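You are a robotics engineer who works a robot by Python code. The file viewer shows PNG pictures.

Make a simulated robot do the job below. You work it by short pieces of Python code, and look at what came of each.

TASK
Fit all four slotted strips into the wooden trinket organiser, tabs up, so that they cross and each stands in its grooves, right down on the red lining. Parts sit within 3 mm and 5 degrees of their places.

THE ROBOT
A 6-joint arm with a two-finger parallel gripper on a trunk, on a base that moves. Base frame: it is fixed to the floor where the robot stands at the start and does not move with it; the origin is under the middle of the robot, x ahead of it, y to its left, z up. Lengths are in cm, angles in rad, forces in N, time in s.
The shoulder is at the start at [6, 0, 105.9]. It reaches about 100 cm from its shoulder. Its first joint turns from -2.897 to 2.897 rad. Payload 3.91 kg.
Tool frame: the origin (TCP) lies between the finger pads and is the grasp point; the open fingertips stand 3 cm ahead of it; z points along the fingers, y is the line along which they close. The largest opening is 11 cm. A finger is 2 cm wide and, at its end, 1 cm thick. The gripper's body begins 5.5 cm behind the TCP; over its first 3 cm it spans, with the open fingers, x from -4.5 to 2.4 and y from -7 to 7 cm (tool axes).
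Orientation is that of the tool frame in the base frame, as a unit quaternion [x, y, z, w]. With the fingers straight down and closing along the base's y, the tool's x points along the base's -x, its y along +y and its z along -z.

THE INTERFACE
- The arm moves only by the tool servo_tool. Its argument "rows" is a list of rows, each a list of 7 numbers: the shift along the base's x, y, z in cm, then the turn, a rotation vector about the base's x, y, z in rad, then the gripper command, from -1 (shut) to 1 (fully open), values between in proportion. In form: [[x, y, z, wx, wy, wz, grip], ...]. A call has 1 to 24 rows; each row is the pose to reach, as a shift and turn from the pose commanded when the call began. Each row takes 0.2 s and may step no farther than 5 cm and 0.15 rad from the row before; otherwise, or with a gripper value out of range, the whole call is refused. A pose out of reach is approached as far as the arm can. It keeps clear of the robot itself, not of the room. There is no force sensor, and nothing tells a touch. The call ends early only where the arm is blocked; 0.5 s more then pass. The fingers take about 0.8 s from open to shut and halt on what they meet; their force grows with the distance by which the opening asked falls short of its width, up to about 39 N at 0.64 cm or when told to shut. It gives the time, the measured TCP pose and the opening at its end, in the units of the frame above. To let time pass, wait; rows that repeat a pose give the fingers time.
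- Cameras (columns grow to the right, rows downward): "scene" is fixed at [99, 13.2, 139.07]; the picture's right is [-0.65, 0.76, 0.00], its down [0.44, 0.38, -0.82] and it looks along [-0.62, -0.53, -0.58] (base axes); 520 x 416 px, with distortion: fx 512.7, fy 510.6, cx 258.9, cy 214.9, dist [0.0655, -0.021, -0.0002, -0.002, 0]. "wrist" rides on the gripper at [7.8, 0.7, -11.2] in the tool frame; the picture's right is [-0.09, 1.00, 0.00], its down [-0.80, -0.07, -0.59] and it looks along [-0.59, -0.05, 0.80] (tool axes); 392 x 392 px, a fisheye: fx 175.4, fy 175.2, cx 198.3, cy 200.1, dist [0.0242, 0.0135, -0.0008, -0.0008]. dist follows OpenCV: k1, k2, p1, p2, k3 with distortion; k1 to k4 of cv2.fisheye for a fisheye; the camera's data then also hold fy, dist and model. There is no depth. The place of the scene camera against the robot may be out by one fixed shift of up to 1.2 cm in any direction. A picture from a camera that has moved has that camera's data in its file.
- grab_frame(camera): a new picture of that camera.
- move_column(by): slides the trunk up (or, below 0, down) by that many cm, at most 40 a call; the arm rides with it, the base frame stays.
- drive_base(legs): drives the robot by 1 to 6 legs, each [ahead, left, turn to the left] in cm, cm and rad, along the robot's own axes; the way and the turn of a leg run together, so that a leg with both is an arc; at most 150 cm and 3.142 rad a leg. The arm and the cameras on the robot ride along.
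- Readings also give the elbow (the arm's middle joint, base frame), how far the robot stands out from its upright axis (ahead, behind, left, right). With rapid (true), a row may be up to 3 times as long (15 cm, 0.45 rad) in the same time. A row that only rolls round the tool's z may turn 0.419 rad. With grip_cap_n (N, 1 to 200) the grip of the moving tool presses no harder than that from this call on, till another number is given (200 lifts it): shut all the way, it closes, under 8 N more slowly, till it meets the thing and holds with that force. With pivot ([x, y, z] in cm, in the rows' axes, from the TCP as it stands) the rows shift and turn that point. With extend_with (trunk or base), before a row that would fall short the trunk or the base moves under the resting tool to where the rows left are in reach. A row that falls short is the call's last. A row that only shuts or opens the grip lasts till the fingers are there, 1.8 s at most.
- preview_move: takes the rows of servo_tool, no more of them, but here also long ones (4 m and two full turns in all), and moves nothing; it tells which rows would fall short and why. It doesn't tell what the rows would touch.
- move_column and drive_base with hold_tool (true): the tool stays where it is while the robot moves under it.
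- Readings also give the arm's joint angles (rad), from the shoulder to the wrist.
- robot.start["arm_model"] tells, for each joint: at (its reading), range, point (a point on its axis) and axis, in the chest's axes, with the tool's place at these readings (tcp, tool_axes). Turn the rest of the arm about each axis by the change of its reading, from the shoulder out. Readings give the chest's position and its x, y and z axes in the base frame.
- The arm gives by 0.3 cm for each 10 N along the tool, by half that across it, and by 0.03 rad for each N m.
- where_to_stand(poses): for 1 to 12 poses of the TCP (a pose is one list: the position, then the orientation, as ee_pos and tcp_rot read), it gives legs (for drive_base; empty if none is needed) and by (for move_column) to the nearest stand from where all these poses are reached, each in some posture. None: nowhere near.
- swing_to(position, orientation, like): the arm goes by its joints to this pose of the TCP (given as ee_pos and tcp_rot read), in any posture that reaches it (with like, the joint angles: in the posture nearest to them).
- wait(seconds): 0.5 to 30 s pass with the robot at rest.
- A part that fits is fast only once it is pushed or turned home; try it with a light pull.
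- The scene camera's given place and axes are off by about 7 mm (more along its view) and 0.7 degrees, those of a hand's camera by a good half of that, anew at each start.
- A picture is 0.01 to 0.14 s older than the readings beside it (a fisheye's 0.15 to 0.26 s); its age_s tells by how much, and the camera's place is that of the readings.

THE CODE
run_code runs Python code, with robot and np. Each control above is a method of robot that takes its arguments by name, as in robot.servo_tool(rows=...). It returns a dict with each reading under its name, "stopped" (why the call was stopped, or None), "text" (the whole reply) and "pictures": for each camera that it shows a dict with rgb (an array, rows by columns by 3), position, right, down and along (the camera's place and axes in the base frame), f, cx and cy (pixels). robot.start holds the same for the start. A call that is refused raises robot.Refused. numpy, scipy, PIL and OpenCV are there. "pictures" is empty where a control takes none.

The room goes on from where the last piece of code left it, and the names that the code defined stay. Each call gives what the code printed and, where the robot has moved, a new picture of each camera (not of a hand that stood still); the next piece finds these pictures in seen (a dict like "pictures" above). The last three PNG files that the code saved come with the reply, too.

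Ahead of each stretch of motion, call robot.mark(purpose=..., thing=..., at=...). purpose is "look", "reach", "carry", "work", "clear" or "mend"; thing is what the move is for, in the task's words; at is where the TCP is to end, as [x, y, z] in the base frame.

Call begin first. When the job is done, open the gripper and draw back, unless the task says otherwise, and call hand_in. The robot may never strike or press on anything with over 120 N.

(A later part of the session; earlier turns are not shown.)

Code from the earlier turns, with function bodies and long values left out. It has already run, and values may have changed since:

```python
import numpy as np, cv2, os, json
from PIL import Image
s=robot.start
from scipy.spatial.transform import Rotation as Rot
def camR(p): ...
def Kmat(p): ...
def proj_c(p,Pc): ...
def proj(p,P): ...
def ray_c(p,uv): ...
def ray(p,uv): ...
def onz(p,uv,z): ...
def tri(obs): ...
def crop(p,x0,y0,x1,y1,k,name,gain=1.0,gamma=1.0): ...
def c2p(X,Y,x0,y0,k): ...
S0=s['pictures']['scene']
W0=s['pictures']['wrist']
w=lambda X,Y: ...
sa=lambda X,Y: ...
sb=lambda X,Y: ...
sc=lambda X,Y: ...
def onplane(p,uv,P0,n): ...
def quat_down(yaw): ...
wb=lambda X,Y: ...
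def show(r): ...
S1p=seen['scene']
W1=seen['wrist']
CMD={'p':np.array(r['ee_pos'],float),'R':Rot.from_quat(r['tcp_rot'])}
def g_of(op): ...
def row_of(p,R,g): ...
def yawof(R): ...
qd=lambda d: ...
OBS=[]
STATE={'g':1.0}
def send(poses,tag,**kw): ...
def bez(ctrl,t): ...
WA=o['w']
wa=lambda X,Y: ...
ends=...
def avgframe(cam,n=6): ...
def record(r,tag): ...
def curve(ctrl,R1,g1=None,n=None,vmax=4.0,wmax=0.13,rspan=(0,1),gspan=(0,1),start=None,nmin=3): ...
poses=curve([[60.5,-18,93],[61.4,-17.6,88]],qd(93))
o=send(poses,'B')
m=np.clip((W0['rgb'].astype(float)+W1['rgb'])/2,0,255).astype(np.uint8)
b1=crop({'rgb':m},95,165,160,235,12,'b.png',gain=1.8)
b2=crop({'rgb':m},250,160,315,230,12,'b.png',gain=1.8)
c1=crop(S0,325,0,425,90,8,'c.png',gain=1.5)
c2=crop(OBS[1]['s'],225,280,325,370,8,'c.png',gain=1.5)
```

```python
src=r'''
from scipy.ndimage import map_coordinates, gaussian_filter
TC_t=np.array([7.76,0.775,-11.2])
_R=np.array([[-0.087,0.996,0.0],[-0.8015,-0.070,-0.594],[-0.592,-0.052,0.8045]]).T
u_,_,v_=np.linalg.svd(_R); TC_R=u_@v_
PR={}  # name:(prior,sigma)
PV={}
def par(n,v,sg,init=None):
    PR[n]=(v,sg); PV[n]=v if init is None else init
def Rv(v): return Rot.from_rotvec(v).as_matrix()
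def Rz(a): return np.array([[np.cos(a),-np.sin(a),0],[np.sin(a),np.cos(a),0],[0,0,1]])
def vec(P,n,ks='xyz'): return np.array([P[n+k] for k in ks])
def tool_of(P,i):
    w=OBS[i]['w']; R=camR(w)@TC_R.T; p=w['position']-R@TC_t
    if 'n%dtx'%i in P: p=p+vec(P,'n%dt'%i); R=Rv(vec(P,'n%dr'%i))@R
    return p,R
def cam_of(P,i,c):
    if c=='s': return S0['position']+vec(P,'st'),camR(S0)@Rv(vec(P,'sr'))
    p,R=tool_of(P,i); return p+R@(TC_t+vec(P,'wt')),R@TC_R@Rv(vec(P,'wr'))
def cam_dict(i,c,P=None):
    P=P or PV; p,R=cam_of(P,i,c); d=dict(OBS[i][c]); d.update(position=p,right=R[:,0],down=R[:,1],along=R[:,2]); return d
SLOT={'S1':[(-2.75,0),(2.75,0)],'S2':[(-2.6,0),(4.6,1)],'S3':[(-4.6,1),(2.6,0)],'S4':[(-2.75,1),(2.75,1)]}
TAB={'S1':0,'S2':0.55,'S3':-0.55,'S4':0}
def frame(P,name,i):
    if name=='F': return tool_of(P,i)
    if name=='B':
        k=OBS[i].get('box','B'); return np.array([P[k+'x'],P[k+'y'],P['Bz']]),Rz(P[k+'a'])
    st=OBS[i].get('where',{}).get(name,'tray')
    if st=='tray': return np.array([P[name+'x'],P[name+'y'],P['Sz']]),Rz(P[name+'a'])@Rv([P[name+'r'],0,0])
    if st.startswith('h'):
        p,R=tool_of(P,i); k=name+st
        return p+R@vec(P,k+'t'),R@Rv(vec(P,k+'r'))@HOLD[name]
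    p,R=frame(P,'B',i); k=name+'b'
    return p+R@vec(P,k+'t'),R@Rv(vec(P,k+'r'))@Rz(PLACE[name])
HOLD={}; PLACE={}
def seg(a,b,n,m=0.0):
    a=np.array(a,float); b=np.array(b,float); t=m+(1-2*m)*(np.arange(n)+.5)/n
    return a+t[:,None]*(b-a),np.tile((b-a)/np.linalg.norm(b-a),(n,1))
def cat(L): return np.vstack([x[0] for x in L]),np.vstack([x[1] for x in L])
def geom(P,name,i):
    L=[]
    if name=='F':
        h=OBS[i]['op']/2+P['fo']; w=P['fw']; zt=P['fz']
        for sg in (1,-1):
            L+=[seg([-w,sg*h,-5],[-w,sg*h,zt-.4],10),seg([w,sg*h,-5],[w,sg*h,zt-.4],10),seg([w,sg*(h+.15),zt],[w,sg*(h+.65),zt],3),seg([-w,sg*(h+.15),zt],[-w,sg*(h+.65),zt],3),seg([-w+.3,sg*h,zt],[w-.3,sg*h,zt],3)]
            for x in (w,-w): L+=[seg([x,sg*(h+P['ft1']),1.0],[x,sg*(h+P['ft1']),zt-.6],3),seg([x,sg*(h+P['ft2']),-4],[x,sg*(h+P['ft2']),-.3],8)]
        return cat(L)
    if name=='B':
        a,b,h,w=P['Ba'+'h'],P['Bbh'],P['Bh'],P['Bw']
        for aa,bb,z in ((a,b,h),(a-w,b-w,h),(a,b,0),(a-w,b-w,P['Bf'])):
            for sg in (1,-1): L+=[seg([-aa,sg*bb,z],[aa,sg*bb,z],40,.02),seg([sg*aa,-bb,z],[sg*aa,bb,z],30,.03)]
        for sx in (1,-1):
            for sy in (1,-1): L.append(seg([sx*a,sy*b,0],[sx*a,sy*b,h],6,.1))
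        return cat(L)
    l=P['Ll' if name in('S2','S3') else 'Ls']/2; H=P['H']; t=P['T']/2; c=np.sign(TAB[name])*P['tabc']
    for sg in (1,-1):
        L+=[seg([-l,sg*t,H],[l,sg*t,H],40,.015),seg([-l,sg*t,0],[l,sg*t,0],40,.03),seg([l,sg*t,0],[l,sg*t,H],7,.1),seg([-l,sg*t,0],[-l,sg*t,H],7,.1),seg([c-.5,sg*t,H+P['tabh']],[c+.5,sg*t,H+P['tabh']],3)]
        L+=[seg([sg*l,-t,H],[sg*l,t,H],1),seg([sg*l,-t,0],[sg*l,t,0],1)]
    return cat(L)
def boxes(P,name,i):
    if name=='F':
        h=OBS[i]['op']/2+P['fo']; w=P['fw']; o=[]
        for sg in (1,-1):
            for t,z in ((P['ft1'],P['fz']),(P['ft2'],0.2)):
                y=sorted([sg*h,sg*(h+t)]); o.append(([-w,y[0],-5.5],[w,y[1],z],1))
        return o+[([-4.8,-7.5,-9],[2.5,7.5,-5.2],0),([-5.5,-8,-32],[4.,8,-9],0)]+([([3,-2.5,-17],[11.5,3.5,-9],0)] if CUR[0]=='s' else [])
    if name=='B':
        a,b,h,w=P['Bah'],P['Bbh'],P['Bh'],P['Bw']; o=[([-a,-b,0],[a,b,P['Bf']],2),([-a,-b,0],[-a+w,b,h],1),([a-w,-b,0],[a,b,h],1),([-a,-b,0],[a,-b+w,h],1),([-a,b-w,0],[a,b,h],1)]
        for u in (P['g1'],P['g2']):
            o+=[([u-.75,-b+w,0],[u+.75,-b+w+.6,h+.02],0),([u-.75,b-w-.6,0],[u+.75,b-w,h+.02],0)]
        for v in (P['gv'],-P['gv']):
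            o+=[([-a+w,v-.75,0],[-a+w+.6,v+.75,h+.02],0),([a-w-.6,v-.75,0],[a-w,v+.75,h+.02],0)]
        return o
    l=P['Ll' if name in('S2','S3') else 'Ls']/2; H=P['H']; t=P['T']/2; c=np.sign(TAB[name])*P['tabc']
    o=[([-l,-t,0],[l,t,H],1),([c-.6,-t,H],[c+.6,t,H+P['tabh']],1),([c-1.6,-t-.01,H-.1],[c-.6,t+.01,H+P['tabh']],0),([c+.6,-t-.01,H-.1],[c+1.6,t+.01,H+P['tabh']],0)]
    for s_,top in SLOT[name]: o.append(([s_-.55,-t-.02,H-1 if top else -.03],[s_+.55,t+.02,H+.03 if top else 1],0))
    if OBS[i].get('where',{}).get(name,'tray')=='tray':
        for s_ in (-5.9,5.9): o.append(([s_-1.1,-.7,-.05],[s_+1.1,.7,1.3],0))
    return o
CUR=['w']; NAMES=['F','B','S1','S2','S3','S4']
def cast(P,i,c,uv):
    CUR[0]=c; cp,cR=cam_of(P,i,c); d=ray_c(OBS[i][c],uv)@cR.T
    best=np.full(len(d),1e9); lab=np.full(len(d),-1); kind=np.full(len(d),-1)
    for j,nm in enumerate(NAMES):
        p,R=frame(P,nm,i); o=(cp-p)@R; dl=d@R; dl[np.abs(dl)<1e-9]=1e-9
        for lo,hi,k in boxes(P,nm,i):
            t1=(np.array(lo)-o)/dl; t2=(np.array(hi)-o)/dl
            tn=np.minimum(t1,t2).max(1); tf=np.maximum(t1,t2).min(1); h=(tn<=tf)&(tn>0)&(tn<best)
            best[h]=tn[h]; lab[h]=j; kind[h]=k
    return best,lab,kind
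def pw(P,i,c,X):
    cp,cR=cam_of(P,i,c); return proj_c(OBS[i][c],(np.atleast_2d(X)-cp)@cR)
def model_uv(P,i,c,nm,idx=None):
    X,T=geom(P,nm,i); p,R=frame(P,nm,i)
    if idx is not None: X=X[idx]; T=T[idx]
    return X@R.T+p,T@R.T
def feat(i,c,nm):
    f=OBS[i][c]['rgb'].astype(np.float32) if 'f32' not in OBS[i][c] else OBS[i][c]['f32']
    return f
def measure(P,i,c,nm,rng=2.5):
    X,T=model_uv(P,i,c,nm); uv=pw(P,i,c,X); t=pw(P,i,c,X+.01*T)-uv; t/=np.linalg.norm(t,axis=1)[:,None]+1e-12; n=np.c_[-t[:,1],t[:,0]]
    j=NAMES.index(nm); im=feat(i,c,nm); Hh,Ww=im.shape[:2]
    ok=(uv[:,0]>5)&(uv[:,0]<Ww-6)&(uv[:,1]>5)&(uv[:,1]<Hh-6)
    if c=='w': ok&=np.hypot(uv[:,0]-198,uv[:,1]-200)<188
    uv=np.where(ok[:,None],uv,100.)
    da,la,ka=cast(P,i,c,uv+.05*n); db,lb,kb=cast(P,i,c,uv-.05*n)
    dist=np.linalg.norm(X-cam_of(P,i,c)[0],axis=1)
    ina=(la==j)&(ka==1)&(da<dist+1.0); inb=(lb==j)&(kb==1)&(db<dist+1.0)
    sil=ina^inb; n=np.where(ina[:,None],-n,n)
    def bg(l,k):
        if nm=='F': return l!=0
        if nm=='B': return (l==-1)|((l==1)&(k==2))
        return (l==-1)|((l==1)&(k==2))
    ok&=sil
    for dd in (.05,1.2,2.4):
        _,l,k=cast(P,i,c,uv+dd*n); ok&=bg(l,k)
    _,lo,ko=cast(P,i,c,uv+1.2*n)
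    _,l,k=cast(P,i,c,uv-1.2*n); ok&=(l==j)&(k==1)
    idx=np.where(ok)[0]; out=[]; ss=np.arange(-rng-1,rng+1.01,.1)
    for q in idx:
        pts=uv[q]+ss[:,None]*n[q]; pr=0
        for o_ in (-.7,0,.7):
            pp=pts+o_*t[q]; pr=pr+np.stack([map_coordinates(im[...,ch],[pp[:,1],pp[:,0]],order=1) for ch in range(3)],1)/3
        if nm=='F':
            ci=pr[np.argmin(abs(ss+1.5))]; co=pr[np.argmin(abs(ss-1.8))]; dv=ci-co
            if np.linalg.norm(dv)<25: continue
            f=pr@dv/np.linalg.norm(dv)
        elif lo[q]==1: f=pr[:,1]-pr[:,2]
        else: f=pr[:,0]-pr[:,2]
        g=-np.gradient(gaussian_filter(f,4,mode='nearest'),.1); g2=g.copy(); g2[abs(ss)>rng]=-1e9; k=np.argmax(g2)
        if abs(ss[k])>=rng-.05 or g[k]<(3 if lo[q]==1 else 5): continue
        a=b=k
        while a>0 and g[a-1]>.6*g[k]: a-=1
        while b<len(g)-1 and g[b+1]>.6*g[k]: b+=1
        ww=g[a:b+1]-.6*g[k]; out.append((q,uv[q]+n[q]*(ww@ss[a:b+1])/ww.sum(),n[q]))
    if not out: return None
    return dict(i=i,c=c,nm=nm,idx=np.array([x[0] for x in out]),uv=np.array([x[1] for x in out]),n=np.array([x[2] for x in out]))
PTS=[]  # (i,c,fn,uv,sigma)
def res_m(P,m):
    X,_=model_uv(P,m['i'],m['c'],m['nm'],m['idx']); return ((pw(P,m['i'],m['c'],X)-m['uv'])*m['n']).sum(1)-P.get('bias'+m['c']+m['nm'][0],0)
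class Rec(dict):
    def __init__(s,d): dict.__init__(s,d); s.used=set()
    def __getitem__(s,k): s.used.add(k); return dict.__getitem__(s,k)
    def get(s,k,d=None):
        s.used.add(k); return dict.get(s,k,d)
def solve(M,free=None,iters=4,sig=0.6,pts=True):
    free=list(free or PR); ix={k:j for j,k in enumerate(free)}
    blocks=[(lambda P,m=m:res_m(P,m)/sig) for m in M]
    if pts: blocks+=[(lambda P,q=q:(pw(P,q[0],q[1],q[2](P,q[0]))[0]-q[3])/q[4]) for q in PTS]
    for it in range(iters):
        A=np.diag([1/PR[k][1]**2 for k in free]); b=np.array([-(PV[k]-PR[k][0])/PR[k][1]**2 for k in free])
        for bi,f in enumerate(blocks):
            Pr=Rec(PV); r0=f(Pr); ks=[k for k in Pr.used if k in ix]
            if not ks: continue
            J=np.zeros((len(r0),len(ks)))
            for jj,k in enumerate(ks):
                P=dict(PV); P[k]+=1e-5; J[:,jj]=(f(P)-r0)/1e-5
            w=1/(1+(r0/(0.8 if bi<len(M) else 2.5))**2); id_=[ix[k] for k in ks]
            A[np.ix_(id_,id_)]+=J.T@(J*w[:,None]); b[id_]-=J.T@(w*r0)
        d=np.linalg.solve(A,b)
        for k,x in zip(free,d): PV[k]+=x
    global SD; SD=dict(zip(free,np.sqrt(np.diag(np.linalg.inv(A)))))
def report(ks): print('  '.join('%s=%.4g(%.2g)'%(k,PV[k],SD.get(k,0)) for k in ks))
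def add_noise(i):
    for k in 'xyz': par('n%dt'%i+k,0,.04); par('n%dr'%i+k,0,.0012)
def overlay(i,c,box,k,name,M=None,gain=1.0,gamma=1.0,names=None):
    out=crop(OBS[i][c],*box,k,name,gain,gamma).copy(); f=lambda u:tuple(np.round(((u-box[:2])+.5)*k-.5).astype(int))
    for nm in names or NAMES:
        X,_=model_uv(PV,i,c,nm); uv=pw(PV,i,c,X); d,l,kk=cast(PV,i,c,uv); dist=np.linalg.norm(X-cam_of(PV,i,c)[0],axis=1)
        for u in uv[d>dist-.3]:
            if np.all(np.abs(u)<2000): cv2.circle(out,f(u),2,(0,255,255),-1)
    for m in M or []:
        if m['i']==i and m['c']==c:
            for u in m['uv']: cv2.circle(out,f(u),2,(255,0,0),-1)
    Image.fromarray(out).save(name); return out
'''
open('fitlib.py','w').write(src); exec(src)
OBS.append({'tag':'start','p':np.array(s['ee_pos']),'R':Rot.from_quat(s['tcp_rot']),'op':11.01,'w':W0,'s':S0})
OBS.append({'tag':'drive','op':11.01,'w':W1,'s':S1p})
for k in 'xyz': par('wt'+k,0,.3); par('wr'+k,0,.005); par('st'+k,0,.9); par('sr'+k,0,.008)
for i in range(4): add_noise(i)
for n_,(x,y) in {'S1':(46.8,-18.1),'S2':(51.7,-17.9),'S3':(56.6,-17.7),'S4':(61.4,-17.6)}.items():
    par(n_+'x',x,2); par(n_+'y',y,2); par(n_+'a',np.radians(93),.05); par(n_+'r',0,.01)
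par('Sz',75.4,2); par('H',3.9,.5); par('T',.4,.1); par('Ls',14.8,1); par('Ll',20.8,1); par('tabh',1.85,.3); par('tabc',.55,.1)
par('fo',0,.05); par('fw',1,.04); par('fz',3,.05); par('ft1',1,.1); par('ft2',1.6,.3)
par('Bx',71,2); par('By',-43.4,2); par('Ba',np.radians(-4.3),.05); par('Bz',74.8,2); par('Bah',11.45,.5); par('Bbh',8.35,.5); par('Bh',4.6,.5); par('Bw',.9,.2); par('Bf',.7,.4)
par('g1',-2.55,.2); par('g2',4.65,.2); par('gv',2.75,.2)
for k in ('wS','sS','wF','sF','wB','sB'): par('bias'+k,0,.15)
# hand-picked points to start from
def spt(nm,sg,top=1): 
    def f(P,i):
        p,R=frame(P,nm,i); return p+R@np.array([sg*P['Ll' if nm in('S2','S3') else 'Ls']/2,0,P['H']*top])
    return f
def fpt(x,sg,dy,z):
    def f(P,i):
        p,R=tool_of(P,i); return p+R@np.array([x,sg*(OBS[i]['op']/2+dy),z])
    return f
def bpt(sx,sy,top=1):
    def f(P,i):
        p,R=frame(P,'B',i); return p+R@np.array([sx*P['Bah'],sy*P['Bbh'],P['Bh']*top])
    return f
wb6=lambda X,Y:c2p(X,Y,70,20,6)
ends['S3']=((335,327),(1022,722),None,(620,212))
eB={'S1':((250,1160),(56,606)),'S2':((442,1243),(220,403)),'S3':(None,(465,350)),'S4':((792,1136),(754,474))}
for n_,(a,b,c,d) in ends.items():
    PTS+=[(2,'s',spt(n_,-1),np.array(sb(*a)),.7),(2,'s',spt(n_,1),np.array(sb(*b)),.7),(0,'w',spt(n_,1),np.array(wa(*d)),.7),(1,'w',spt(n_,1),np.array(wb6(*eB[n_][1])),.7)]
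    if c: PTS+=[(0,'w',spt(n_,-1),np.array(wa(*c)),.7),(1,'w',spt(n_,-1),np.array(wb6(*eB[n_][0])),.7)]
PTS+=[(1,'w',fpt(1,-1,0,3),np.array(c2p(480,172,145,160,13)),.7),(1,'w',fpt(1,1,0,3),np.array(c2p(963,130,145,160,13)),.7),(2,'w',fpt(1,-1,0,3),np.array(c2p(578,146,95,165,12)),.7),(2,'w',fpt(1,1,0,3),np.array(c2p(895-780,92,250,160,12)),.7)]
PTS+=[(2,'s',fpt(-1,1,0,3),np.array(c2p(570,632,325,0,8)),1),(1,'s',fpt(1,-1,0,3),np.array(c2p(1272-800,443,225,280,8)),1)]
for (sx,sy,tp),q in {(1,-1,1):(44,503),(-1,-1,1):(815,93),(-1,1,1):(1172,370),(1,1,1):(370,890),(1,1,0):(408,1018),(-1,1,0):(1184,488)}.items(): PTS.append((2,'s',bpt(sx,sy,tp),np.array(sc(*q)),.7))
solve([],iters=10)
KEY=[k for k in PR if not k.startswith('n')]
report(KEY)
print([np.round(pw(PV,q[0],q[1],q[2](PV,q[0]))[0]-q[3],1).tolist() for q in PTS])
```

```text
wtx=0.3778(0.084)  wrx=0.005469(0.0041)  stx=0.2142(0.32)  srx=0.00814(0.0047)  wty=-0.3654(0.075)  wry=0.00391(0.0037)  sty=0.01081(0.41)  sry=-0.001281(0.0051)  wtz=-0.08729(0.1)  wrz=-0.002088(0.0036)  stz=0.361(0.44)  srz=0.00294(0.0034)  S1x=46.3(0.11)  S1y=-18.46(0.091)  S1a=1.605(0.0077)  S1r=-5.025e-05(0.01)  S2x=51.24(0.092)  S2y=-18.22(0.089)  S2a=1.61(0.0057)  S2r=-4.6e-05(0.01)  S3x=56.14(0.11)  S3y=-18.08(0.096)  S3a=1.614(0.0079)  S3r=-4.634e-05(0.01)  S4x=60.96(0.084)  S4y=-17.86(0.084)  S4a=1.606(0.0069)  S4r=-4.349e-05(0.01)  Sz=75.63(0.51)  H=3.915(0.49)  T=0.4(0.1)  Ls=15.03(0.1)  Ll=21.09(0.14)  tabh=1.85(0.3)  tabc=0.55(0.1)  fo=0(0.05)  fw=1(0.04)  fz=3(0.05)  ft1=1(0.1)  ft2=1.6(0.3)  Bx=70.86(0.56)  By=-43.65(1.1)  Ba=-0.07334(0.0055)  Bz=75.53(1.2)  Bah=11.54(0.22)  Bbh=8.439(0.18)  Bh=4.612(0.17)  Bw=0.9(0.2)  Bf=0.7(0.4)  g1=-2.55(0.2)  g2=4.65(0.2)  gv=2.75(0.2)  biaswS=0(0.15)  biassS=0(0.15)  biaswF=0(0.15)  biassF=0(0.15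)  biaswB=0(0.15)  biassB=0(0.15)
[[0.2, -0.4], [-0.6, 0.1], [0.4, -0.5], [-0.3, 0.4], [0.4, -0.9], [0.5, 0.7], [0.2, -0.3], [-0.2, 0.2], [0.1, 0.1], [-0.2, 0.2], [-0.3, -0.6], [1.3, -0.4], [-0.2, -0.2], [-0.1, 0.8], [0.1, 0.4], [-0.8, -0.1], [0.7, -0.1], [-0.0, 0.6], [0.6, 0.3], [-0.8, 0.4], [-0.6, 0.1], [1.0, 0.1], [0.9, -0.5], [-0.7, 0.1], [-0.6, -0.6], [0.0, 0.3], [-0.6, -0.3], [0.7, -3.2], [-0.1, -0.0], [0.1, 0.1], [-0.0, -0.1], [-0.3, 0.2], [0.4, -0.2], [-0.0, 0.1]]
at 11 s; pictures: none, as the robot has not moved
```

```python
PTS0=list(PTS); PTS[:]=[]
def meas_all(views,rng=2.0):
    M=[]
    for i,c,names in views:
        for nm in names:
            m=measure(PV,i,c,nm,rng)
            if m is not None: M.append(m)
    return M
SS=['S1','S2','S3','S4']
VIEWS=[(0,'w',['F']+SS),(1,'w',['F']+SS),(2,'w',['F','S1']),(3,'w',['F','S1']),(0,'s',['F','B']+SS),(1,'s',['F']),(2,'s',['F']),(3,'s',['F'])]
import time; t0=time.time()
for rng in (3,2,1.5):
    M=meas_all(VIEWS,rng); solve(M,iters=4)
print(time.time()-t0); report(KEY); report([k for k in PR if k.startswith('n')])
print([(m['i'],m['c'],m['nm'],len(m['idx']),round(float(np.sqrt(np.mean(res_m(PV,m)**2))),2)) for m in M])
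overlay(1,'w',(70,60,270,240),7,'a.png',M); overlay(0,'s',(0,230,400,416),4,'b.png',M); overlay(0,'w',(120,50,290,230),7,'c.png',M);
```

```text
12.729318141937256
wtx=0.3864(0.03)  wrx=0.009793(0.0019)  stx=-0.42(0.14)  srx=0.01164(0.0023)  wty=-0.2816(0.021)  wry=-0.001326(0.0013)  sty=-0.2025(0.14)  sry=-0.001055(0.0021)  wtz=-0.4063(0.066)  wrz=-0.003772(0.0014)  stz=-0.08455(0.24)  srz=0.004543(0.0012)  S1x=46.29(0.05)  S1y=-18.3(0.042)  S1a=1.608(0.0028)  S1r=-0.00216(0.0055)  S2x=51.18(0.042)  S2y=-18.11(0.045)  S2a=1.606(0.0018)  S2r=-0.001685(0.0047)  S3x=56(0.038)  S3y=-17.95(0.046)  S3a=1.605(0.0018)  S3r=0.004056(0.0041)  S4x=60.83(0.038)  S4y=-17.79(0.045)  S4a=1.604(0.0024)  S4r=-0.0002263(0.0044)  Sz=76.29(0.099)  H=3.895(0.049)  T=0.364(0.028)  Ls=14.86(0.05)  Ll=20.9(0.065)  tabh=1.686(0.041)  tabc=0.55(0.1)  fo=0.06547(0.015)  fw=0.9596(0.016)  fz=3.012(0.049)  ft1=0.9943(0.027)  ft2=1.397(0.023)  Bx=70.19(0.55)  By=-43.74(1.1)  Ba=-0.07449(0.0026)  Bz=75.68(1.2)  Bah=11.47(0.22)  Bbh=8.39(0.16)  Bh=4.677(0.31)  Bw=0.8743(0.065)  Bf=0.6862(0.32)  g1=-2.55(0.2)  g2=4.65(0.2)  gv=2.75(0.2)  biaswS=0.01629(0.088)  biassS=-0.1011(0.11)  biaswF=0.07664(0.13)  biassF=-0.01897(0.086)  biaswB=0(0.15)  biassB=0.004497(0.15)
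n0tx=0.05221(0.029)  n0rx=0.0006365(0.0011)  n0ty=0.04322(0.03)  n0ry=-0.001182(0.0011)  n0tz=-0.03355(0.033)  n0rz=-0.001441(0.001)  n1tx=-0.01603(0.032)  n1rx=-5.618e-05(0.0011)  n1ty=-0.09448(0.032)  n1ry=0.002106(0.0011)  n1tz=0.05981(0.035)  n1rz=0.00362(0.001)  n2tx=-0.03141(0.036)  n2rx=-0.0002564(0.0011)  n2ty=0.02306(0.031)  n2ry=0.0006385(0.001)  n2tz=0.01209(0.034)  n2rz=4.967e-05(0.0011)  n3tx=-0.002732(0.035)  n3rx=0.0004012(0.0011)  n3ty=0.02908(0.032)  n3ry=0.0003444(0.001)  n3tz=-0.03889(0.034)  n3rz=0.0004453(0.0011)
[(0, 'w', 'F', 36, 0.38), (0, 'w', 'S1', 57, 0.55), (0, 'w', 'S2', 65, 0.33), (0, 'w', 'S3', 70, 0.13), (0, 'w', 'S4', 58, 0.14), (1, 'w', 'F', 35, 0.32), (1, 'w', 'S1', 68, 0.3), (1, 'w', 'S2', 69, 0.2), (1, 'w', 'S3', 49, 0.2), (1, 'w', 'S4', 44, 0.44), (2, 'w', 'F', 39, 0.39), (2, 'w', 'S1', 30, 0.27), (3, 'w', 'F', 37, 0.45), (3, 'w', 'S1', 33, 0.19), (0, 's', 'F', 15, 0.44), (0, 's', 'B', 143, 0.11), (0, 's', 'S1', 61, 0.2), (0, 's', 'S2', 70, 0.12), (0, 's', 'S3', 75, 0.14), (0, 's', 'S4', 68, 0.1), (1, 's', 'F', 23, 0.8), (2, 's', 'F', 48, 0.25), (3, 's', 'F', 48, 0.22)]
at 11 s; pictures: a.png, b.png, c.png
```

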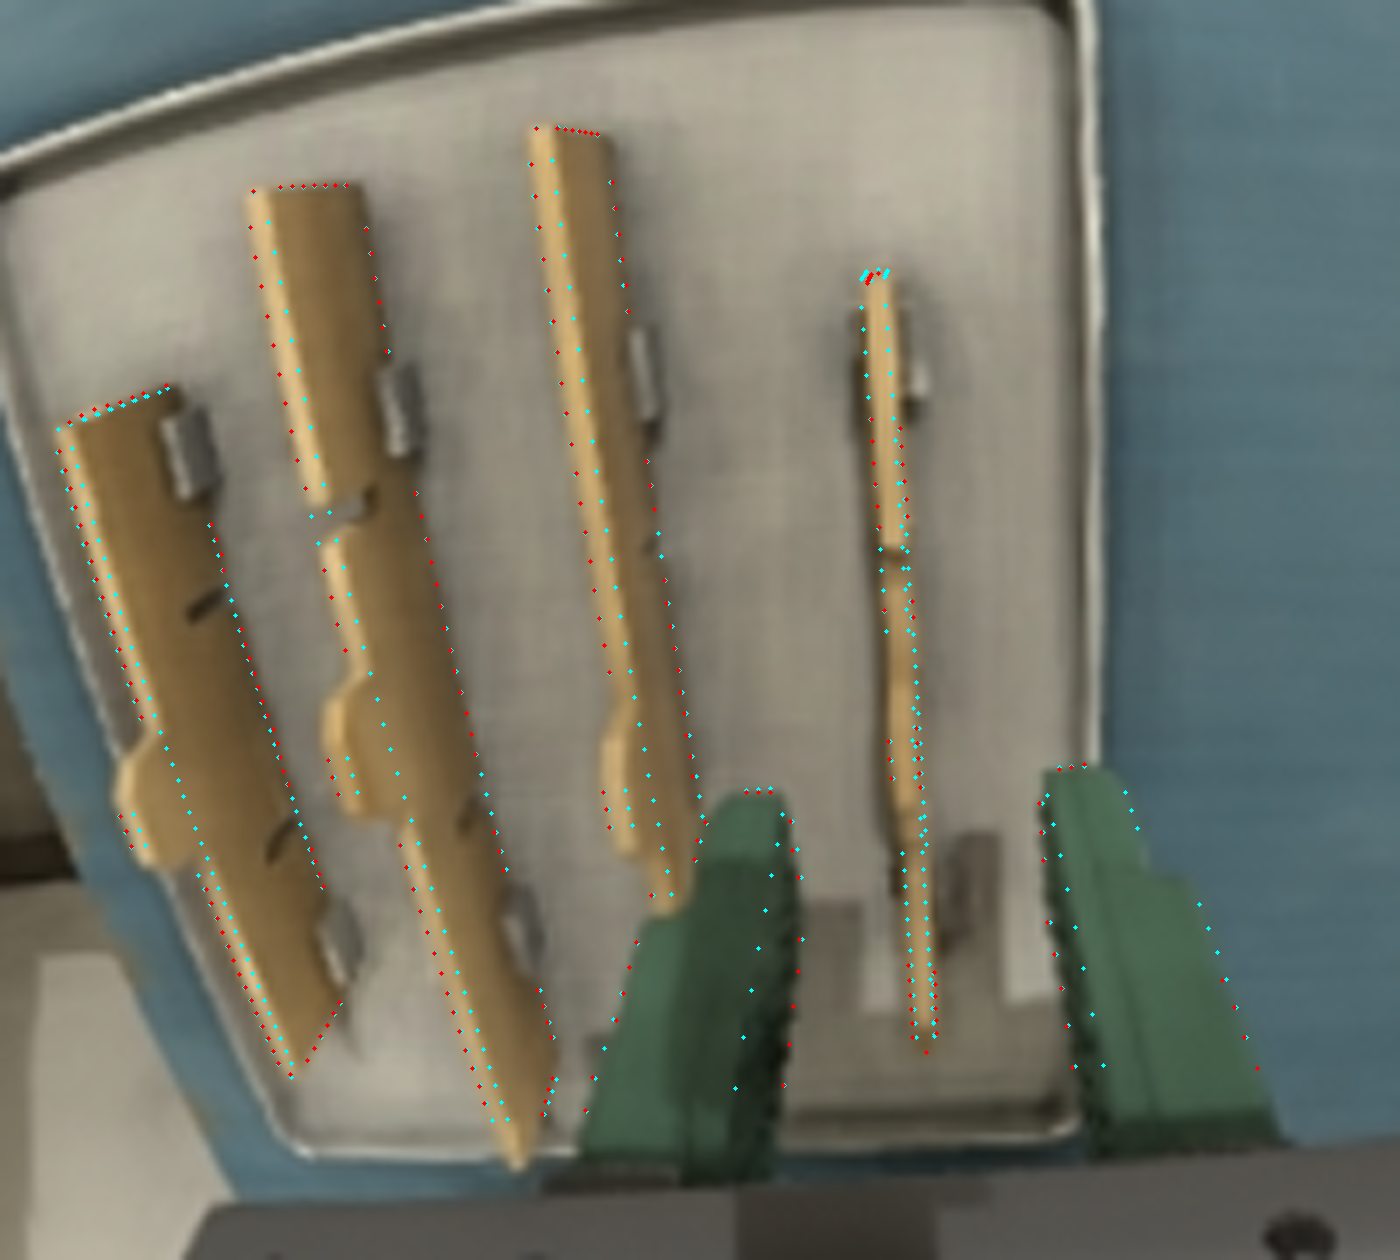

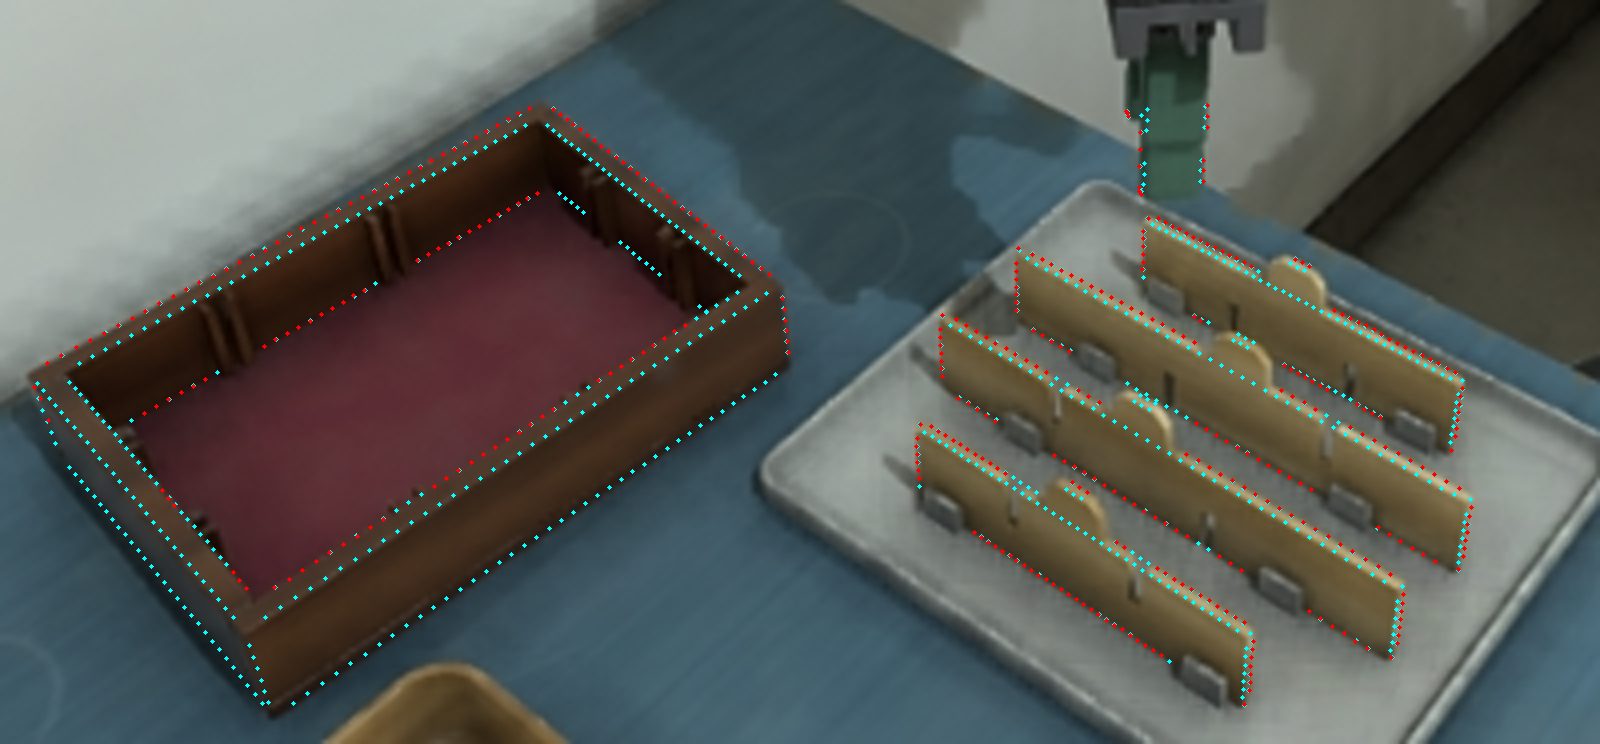

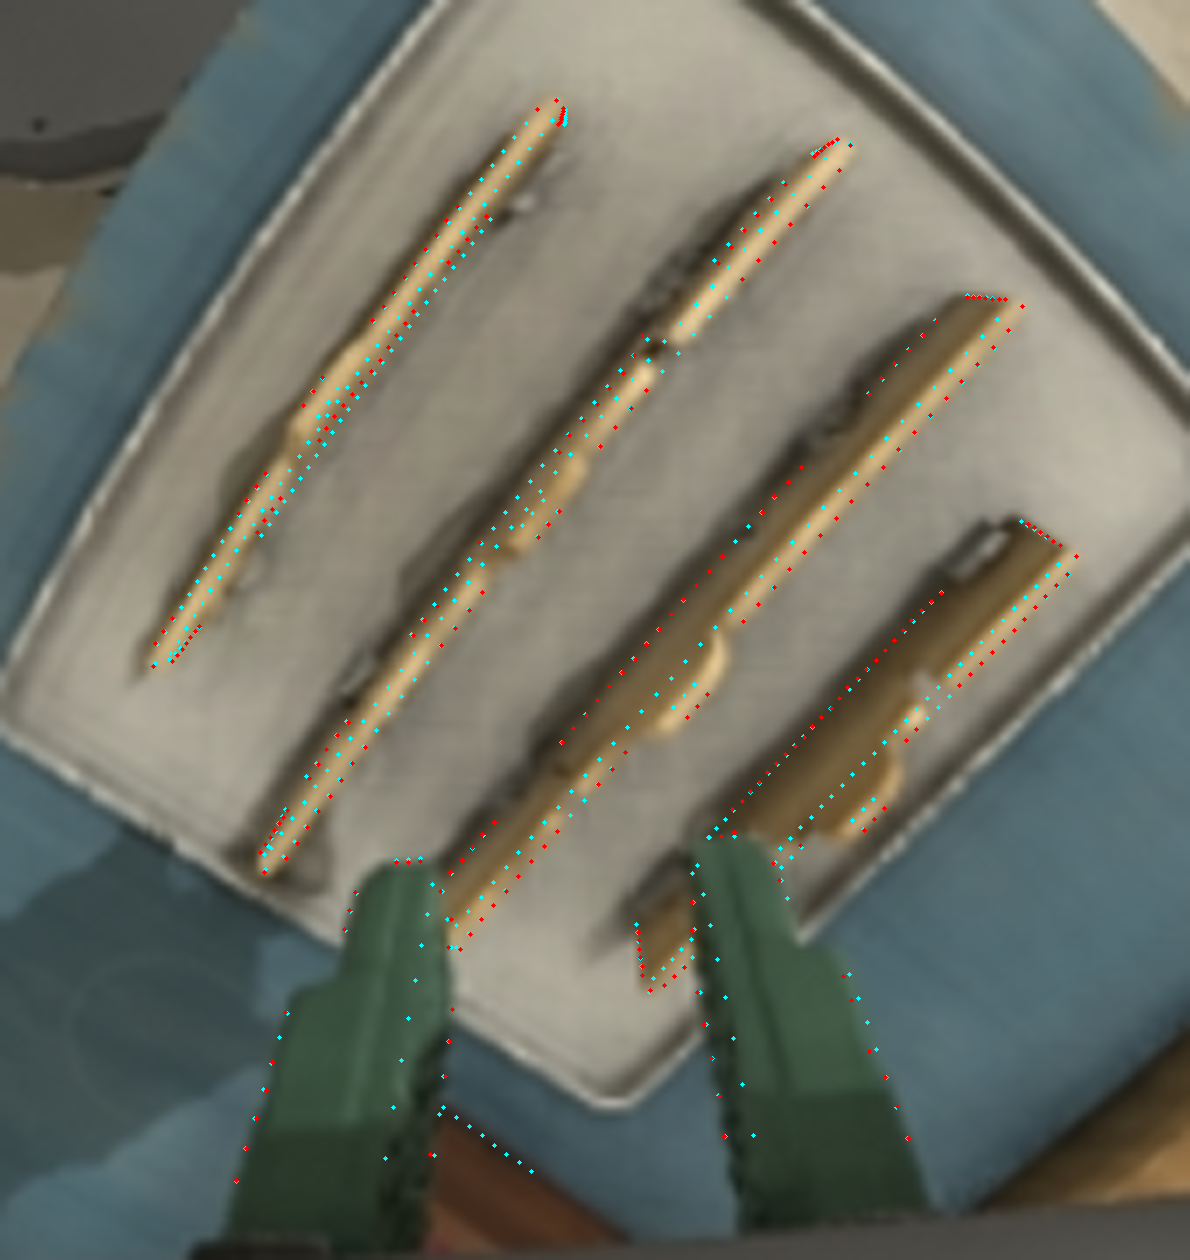

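```python
r=robot.wait(seconds=0.5); o=record(r,'B settled'); add_noise(4)
for k in 'xyz':
    PR['n1t'+k]=(0,.1); PR['n1r'+k]=(0,.004); PR['n0t'+k]=(0,.1); PR['n0r'+k]=(0,.003)
VIEWS=[(0,'w',['F']+SS),(1,'w',SS),(4,'w',['F']+SS),(2,'w',['F','S1']),(3,'w',['F','S1']),(0,'s',['F','B']+SS),(4,'s',['F']),(2,'s',['F']),(3,'s',['F'])]
for rng in (2,1.5):
    M=meas_all(VIEWS,rng); solve(M,iters=4)
report(KEY); report([k for k in PR if k.startswith('n')])
print([(m['i'],m['c'],m['nm'],len(m['idx']),round(float(np.sqrt(np.mean(res_m(PV,m)**2))),2)) for m in M])
for i in (1,4): 
    p,R=tool_of(PV,i); print(p,np.degrees(np.arctan2(R[1,0],R[0,0])),R[:,2], OBS[i]['w']['position'])
overlay(4,'s',(225,270,375,416),9,'a.png',M);
```

```text
4 B settled t 11.7 p [ 61.15 -17.69  88.08] yaw 92.92 zaxis [-0.002  0.004 -1.   ] op 3.24 | err [-0.25 -0.09  0.08] [ 0.004  0.002 -0.002] stopped None q [0.115, 0.895, 0.0, 1.414, 0.007, 0.831, 1.4] chest [2.67, -5.06, 105.83]
wtx=0.4312(0.029)  wrx=0.005392(0.0018)  stx=-0.7816(0.13)  srx=0.01253(0.0022)  wty=-0.2778(0.021)  wry=-0.001036(0.0013)  sty=-0.1482(0.15)  sry=-0.004283(0.0021)  wtz=-0.2968(0.065)  wrz=0.0004539(0.0013)  stz=-0.2031(0.22)  srz=0.006392(0.0012)  S1x=46.39(0.052)  S1y=-18.34(0.041)  S1a=1.608(0.0026)  S1r=-0.004296(0.0051)  S2x=51.22(0.045)  S2y=-18.16(0.044)  S2a=1.607(0.0018)  S2r=-0.001707(0.0043)  S3x=56(0.04)  S3y=-17.99(0.045)  S3a=1.606(0.0018)  S3r=0.002478(0.0037)  S4x=60.82(0.04)  S4y=-17.84(0.046)  S4a=1.605(0.0021)  S4r=-0.002713(0.004)  Sz=76.55(0.091)  H=3.88(0.042)  T=0.35(0.026)  Ls=14.79(0.046)  Ll=20.79(0.061)  tabh=1.673(0.032)  tabc=0.5501(0.1)  fo=0.05974(0.014)  fw=0.9623(0.015)  fz=3.009(0.049)  ft1=0.986(0.026)  ft2=1.399(0.022)  Bx=70.06(0.54)  By=-43.83(1.1)  Ba=-0.07449(0.0025)  Bz=75.8(1.2)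  Bah=11.45(0.22)  Bbh=8.408(0.16)  Bh=4.665(0.31)  Bw=0.8859(0.066)  Bf=0.6987(0.32)  g1=-2.55(0.2)  g2=4.65(0.2)  gv=2.75(0.2)  biaswS=0.01595(0.086)  biassS=-0.1175(0.099)  biaswF=0.05131(0.13)  biassF=0.02683(0.085)  biaswB=0(0.15)  biassB=0.003233(0.15)
n0tx=0.01085(0.046)  n0rx=-0.0002211(0.0023)  n0ty=0.0614(0.046)  n0ry=-0.00318(0.0023)  n0tz=-0.01463(0.052)  n0rz=-0.0003342(0.0016)  n1tx=-0.02198(0.041)  n1rx=-0.0005754(0.0029)  n1ty=-0.07219(0.05)  n1ry=0.007(0.0025)  n1tz=0.2059(0.05)  n1rz=0.01295(0.0017)  n2tx=-0.02051(0.036)  n2rx=-8.862e-06(0.0011)  n2ty=0.009171(0.031)  n2ry=0.0005001(0.001)  n2tz=0.01581(0.034)  n2rz=0.0001512(0.0011)  n3tx=0.0023(0.035)  n3rx=0.0005127(0.0011)  n3ty=0.02785(0.032)  n3ry=0.0001653(0.001)  n3tz=-0.03579(0.034)  n3rz=0.000451(0.0011)  n4tx=0.02273(0.035)  n4rx=1.527e-05(0.0011)  n4ty=-0.03443(0.034)  n4ry=0.0004318(0.0011)  n4tz=-0.01108(0.035)  n4rz=-1.895e-05(0.001)
[(0, 'w', 'F', 36, 0.35), (0, 'w', 'S1', 57, 0.45), (0, 'w', 'S2', 65, 0.4), (0, 'w', 'S3', 68, 0.13), (0, 'w', 'S4', 58, 0.19), (1, 'w', 'S1', 66, 0.15), (1, 'w', 'S2', 71, 0.12), (1, 'w', 'S3', 50, 0.11), (1, 'w', 'S4', 45, 0.28), (4, 'w', 'F', 35, 0.27), (4, 'w', 'S1', 66, 0.16), (4, 'w', 'S2', 69, 0.15), (4, 'w', 'S3', 50, 0.12), (4, 'w', 'S4', 44, 0.31), (2, 'w', 'F', 39, 0.3), (2, 'w', 'S1', 31, 0.28), (3, 'w', 'F', 37, 0.33), (3, 'w', 'S1', 32, 0.14), (0, 's', 'F', 15, 0.4), (0, 's', 'B', 142, 0.1), (0, 's', 'S1', 60, 0.19), (0, 's', 'S2', 70, 0.09), (0, 's', 'S3', 74, 0.12), (0, 's', 'S4', 69, 0.09), (4, 's', 'F', 24, 0.38), (2, 's', 'F', 48, 0.19), (3, 's', 'F', 48, 0.18)]
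[ 61.097 -17.412  88.409] 93.57296639686723 [-0.008  0.003 -1.   ] [61.52 -9.59 99.43]
[ 61.127 -17.386  88.203] 92.9027078319871 [-0.001  0.003 -1.   ] [61.49 -9.6  99.44]
at 12 s; pictures: scene, wrist, a.png
```

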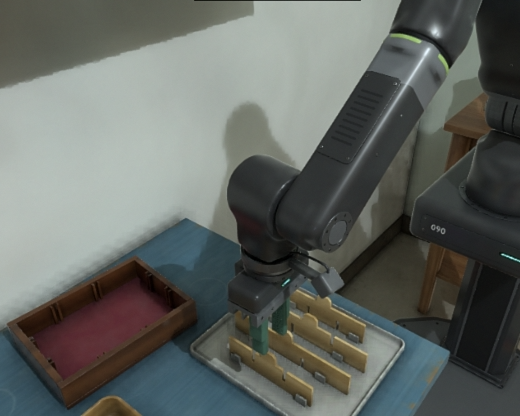

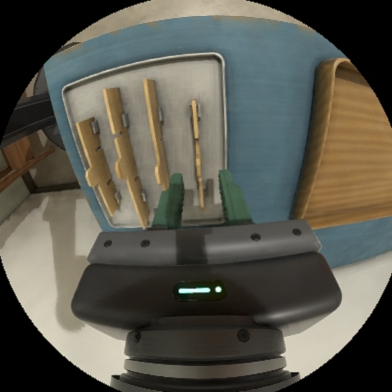

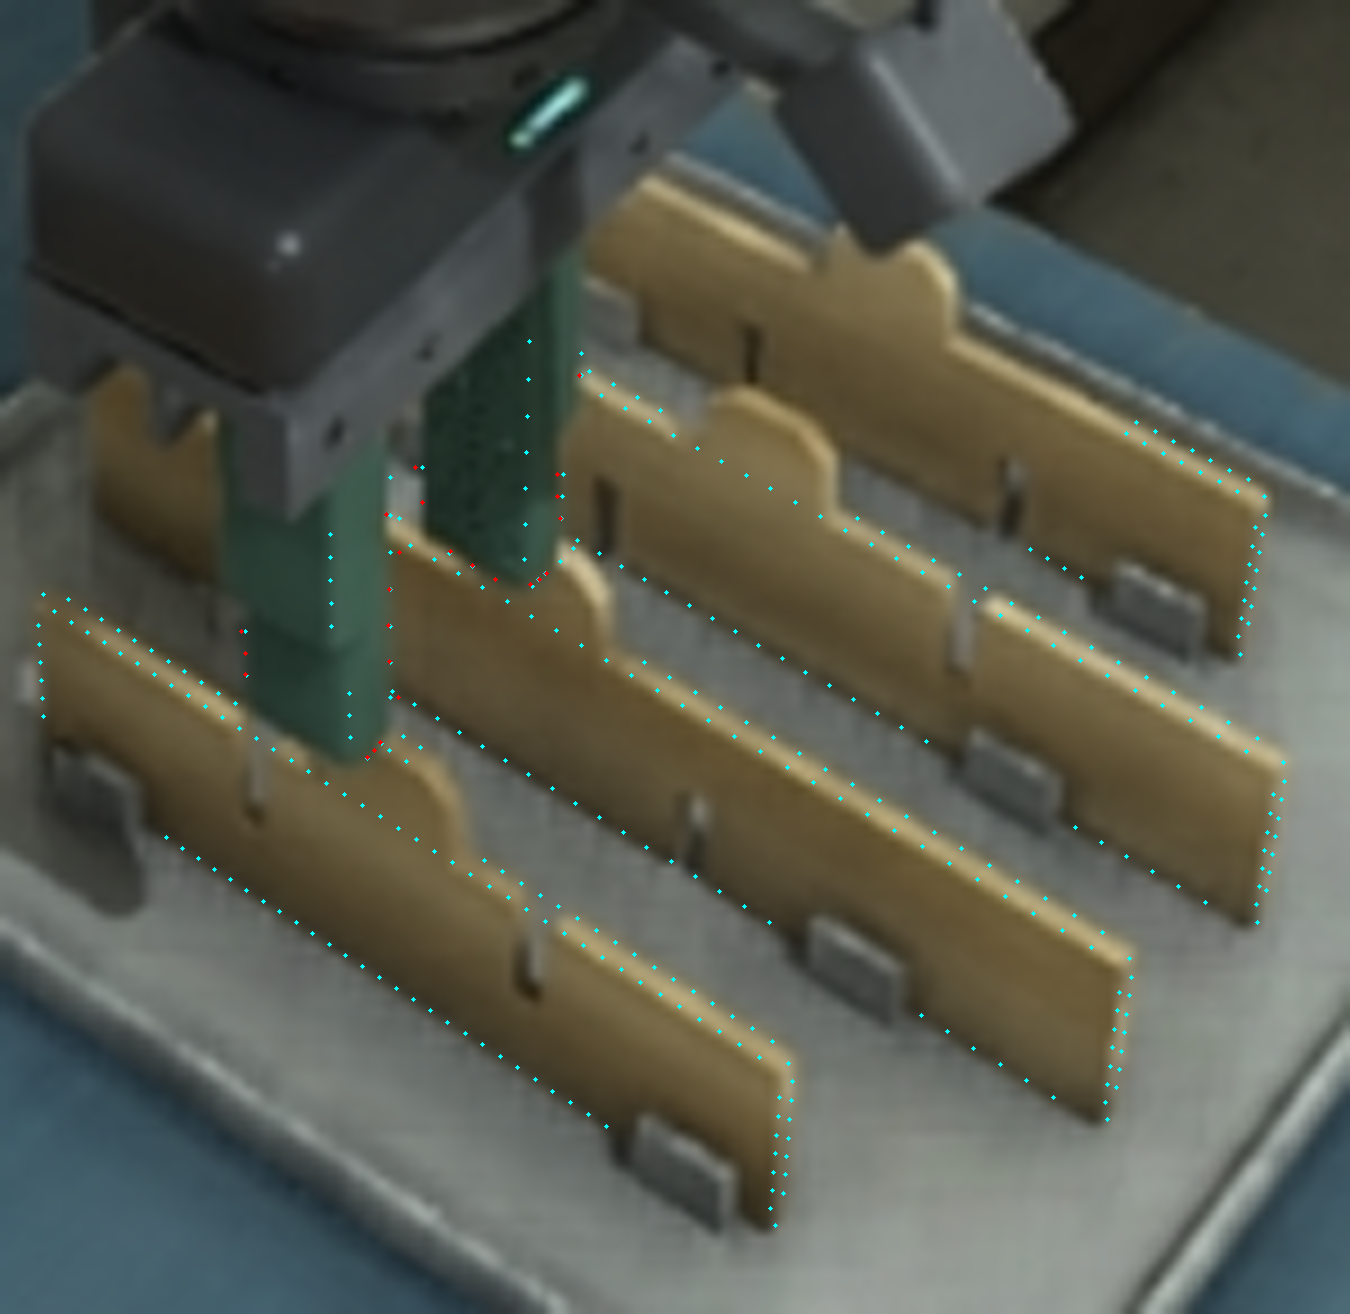

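```python
OBS[3]['p']=np.array([19.72,-35.99,111.04]); OBS[3]['R']=Rot.from_quat([0,1,0.001,0])
for i,o in enumerate(OBS):
    w_=o['w']; R=camR(w_)@TC_R.T
    print(i,o['tag'],o['R'].inv().apply(w_['position']-o['p']),R.T@(w_['position']-o['p']),(Rot.from_matrix(R)*o['R'].inv()).as_rotvec().round(4),w_['position']-o['p']-o['R'].apply([7.8,.7,-11.2]))
print(r['text']); print(seen['wrist']['position'])
print(os.listdir('pics'))
```

```text
0 A [  7.755   0.771 -11.194] [  7.764   0.798 -11.185] [ 0.002 -0.001  0.001] [ 0.082  0.018 -0.007]
1 B [  8.126   0.741 -11.316] [  8.102   0.75  -11.332] [-0.002 -0.002 -0.002] [0.024 0.327 0.117]
2 start [  7.76    0.782 -11.208] [  7.75    0.753 -11.217] [-0.002 -0.001 -0.001] [0.04  0.082 0.009]
3 drive [  7.94    0.812 -11.248] [  7.927   0.804 -11.258] [ 0.001 -0.001 -0.002] [-0.14   0.112  0.049]
4 B settled [  8.111   0.736 -11.326] [  8.1     0.747 -11.333] [-0.001 -0.001 -0.   ] [0.021 0.312 0.128]
t: 11.7
ee_pos: [61.15, -17.69, 88.08]
tcp_rot: [0.689, 0.725, 0.001, -0.002]
opening: 3.24
joint angles: [0.115, 0.895, 0.0, 1.414, 0.007, 0.831, 1.4]
elbow: [38.77, -8.74, 136.77]
trunk travel left (down, up): [-47.4, 6.6]
robot x, y, heading: [2.56, -5.27, 0.005]
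stands out: [64.5, 28.0, 28.0, 28.0]
chest position: [2.67, -5.06, 105.83]
chest axes: [[1.0, 0.0, -0.0015], [0.0, 1.0, 0.0003], [0.0015, -0.0003, 1.0]]
[61.49 -9.6  99.44]
['024_wrist.json', '001_scene.png', '061_scene.json', '057_scene.png', '029_wrist.png', '046_scene.json', '063_wrist.json', '007_wrist.png', '053_wrist.png', '063_scene.png', '040_wrist.png', '049_wrist.json', '005_wrist.json', '019_scene.json', '052_wrist.json', '047_scene.json', '020_wrist.png', '041_wrist.json', '000_scene.png', '062_scene.png', '052_wrist.png', '031_scene.json', '044_scene.json', '014_scene.json', '037_wrist.json', '060_scene.png', '042_wrist.png', '030_scene.json', '043_scene.json', '007_scene.png', '038_wrist.json', '059_scene.png', '060_scene.json', '007_wrist.json', '021_wrist.json', '000_wrist.json', '047_scene.png', '062_scene.json', '033_scene.png', '000_scene.json', '053_wrist.json', '005_wrist.png', '001_wrist.json', '041_wrist.png', '029_wrist.json', '025_wrist.json', '049_scene.json', '039_wrist.json', '054_wrist.json', '054_wrist.png', '014_wrist.json', '048_scene.png', '059_scene.json', '005_scene.png', '027_wrist.json', '034_scene.png', '040_wrist.json', '001_wrist.png', '051_wrist.json', '037_wrist.png', '017_wrist.json', '063_wrist.png', '044_scene.png', '005_scene.json', '003_scene.json', '014_scene.png', '022_wrist.json', '003_scene.png', '000_wrist.png', '046_scene.png', '055_wrist.png', '019_wrist.png', '056_wrist.json', '035_scene.json', '025_wrist.png', '038_wrist.png', '023_wrist.json', '055_wrist.json', '027_wrist.png', '049_scene.png', '056_wrist.png', '023_wrist.png', '014_wrist.png', '045_scene.png', '048_scene.json', '030_scene.png', '020_wrist.json', '026_wrist.json', '003_wrist.png', '058_scene.json', '032_scene.png', '007_scene.json', '026_wrist.png',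 '058_scene.png', '051_wrist.png', '003_wrist.json', '022_wrist.png', '018_scene.json', '018_scene.png', '028_wrist.json', '021_wrist.png', '019_wrist.json', '045_scene.json', '028_wrist.png', '049_wrist.png', '042_wrist.json', '039_wrist.png', '017_wrist.png', '032_scene.json', '033_scene.json', '024_wrist.png', '057_scene.json', '031_scene.png', '063_scene.json', '034_scene.json', '061_scene.png', '035_scene.png', '001_scene.json', '043_scene.png', '019_scene.png']
at 12 s; pictures: none, as the robot has not moved
```

```python
TC_t=np.array([7.82,0.74,-11.22])
def tool_of(P,i):
    o=OBS[i]
    if 'tp' not in o:
        w=o['w']; R=camR(w)@TC_R.T; R=(Rot.from_rotvec(0.4*(o['R']*Rot.from_matrix(R).inv()).as_rotvec())).as_matrix()@R
        o['tp']=(0.5*(w['position']-R@TC_t+o['p']),R)
    p,R=o['tp']
    if 'n%dtx'%i in P: p=p+vec(P,'n%dt'%i); R=Rv(vec(P,'n%dr'%i))@R
    return p,R
def add_noise(i):
    for k in 'xyz': par('n%dt'%i+k,0,.07); par('n%dr'%i+k,0,.0013)
for i in range(5): add_noise(i)
for k in 'xyz':
    PR['n0t'+k]=(0,.3); PR['n0r'+k]=(0,.008); PR['n1t'+k]=(0,.3); PR['n1r'+k]=(0,.01)
VIEWS=[(0,'w',['F']+SS),(4,'w',['F']+SS),(2,'w',['F','S1']),(3,'w',['F','S1']),(0,'s',['B']+SS),(4,'s',['F']),(2,'s',['F']),(3,'s',['F'])]
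M=[m for m in M if not(m['i']==1 or (m['i']==0 and m['c']=='s' and m['nm']=='F'))]
solve(M,iters=6)
for rng in (2,1.5):
    M=meas_all(VIEWS,rng); solve(M,iters=4)
report(KEY); report([k for k in PR if k.startswith('n')])
print([(m['i'],m['c'],m['nm'],len(m['idx']),round(float(np.sqrt(np.mean(res_m(PV,m)**2))),2)) for m in M])
def rel(nm,i):
    p,R=tool_of(PV,i); q,Q=frame(PV,nm,i); print('tool',p,'yaw %.2f'%np.degrees(np.arctan2(R[1,0],R[0,0])),R[:,2].round(4),'|',nm,q,'yaw %.2f'%np.degrees(np.arctan2(Q[1,0],Q[0,0])),Q[:,2].round(4),'| d',q-p); return p,R,q,Q
rel('S4',4);
```

```text
wtx=0.3485(0.032)  wrx=0.005614(0.0022)  stx=-0.738(0.17)  srx=0.01223(0.0022)  wty=-0.1944(0.024)  wry=-0.00402(0.0015)  sty=-0.3419(0.17)  sry=-0.003397(0.0023)  wtz=-0.2505(0.069)  wrz=0.002849(0.0014)  stz=-0.2086(0.23)  srz=0.00913(0.0014)  S1x=46.44(0.07)  S1y=-18.49(0.059)  S1a=1.605(0.0031)  S1r=-0.004052(0.0058)  S2x=51.3(0.066)  S2y=-18.31(0.063)  S2a=1.604(0.0021)  S2r=-0.004125(0.0051)  S3x=56.07(0.064)  S3y=-18.15(0.066)  S3a=1.603(0.0022)  S3r=0.0005195(0.0044)  S4x=60.87(0.065)  S4y=-18(0.068)  S4a=1.603(0.0025)  S4r=-0.002749(0.0045)  Sz=76.52(0.11)  H=3.892(0.047)  T=0.3469(0.028)  Ls=14.8(0.051)  Ll=20.79(0.068)  tabh=1.663(0.039)  tabc=0.55(0.1)  fo=0.05069(0.014)  fw=0.9552(0.016)  fz=3.008(0.049)  ft1=0.9888(0.027)  ft2=1.401(0.023)  Bx=70.09(0.55)  By=-43.97(1.1)  Ba=-0.07802(0.0028)  Bz=75.88(1.2)  Bah=11.44(0.22)  Bbh=8.411(0.16)  Bh=4.66(0.31)  Bw=0.8907(0.066)  Bf=0.7043(0.32)  g1=-2.55(0.2)  g2=4.65(0.2)  gv=2.75(0.2)  biaswS=0.05511(0.088)  biassS=-0.1016(0.1)  biaswF=0.05212(0.13)  biassF=0.04322(0.085)  biaswB=0(0.15)  biassB=0.004503(0.15)
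n0tx=-0.0433(0.093)  n0rx=0.000528(0.0057)  n0ty=-0.06068(0.11)  n0ry=-0.008927(0.0046)  n0tz=-0.05649(0.075)  n0rz=0.001079(0.0021)  n1tx=0(0.3)  n1rx=0(0.01)  n1ty=0(0.3)  n1ry=0(0.01)  n1tz=0(0.3)  n1rz=0(0.01)  n2tx=-0.01014(0.058)  n2rx=-0.0001129(0.0012)  n2ty=-0.02924(0.051)  n2ry=0.0002951(0.0012)  n2tz=0.01516(0.052)  n2rz=-9.219e-05(0.0012)  n3tx=-0.02077(0.057)  n3rx=0.0003388(0.0012)  n3ty=0.05287(0.051)  n3ry=0.0002751(0.0012)  n3tz=-0.04283(0.051)  n3rz=0.0002425(0.0012)  n4tx=0.04108(0.063)  n4rx=5.809e-05(0.0012)  n4ty=-0.01554(0.059)  n4ry=0.0006176(0.0012)  n4tz=0.02931(0.059)  n4rz=0.0004138(0.0012)
[(0, 'w', 'F', 37, 0.38), (0, 'w', 'S1', 57, 0.35), (0, 'w', 'S2', 65, 0.37), (0, 'w', 'S3', 67, 0.12), (0, 'w', 'S4', 58, 0.16), (4, 'w', 'F', 36, 0.37), (4, 'w', 'S1', 66, 0.19), (4, 'w', 'S2', 69, 0.17), (4, 'w', 'S3', 49, 0.11), (4, 'w', 'S4', 44, 0.33), (2, 'w', 'F', 39, 0.25), (2, 'w', 'S1', 32, 0.27), (3, 'w', 'F', 38, 0.3), (3, 'w', 'S1', 34, 0.17), (0, 's', 'B', 141, 0.1), (0, 's', 'S1', 60, 0.19), (0, 's', 'S2', 70, 0.08), (0, 's', 'S3', 74, 0.12), (0, 's', 'S4', 69, 0.08), (4, 's', 'F', 24, 0.32), (2, 's', 'F', 48, 0.14), (3, 's', 'F', 48, 0.13)]
tool [ 61.185 -17.564  88.165] yaw 92.93 [-0.002  0.004 -1.   ] | S4 [ 60.873 -18.002  76.519] yaw 91.83 [-0.003 -0.     1.   ] | d [ -0.313  -0.439 -11.646]
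at 12 s; pictures: none, as the robot has not moved
```

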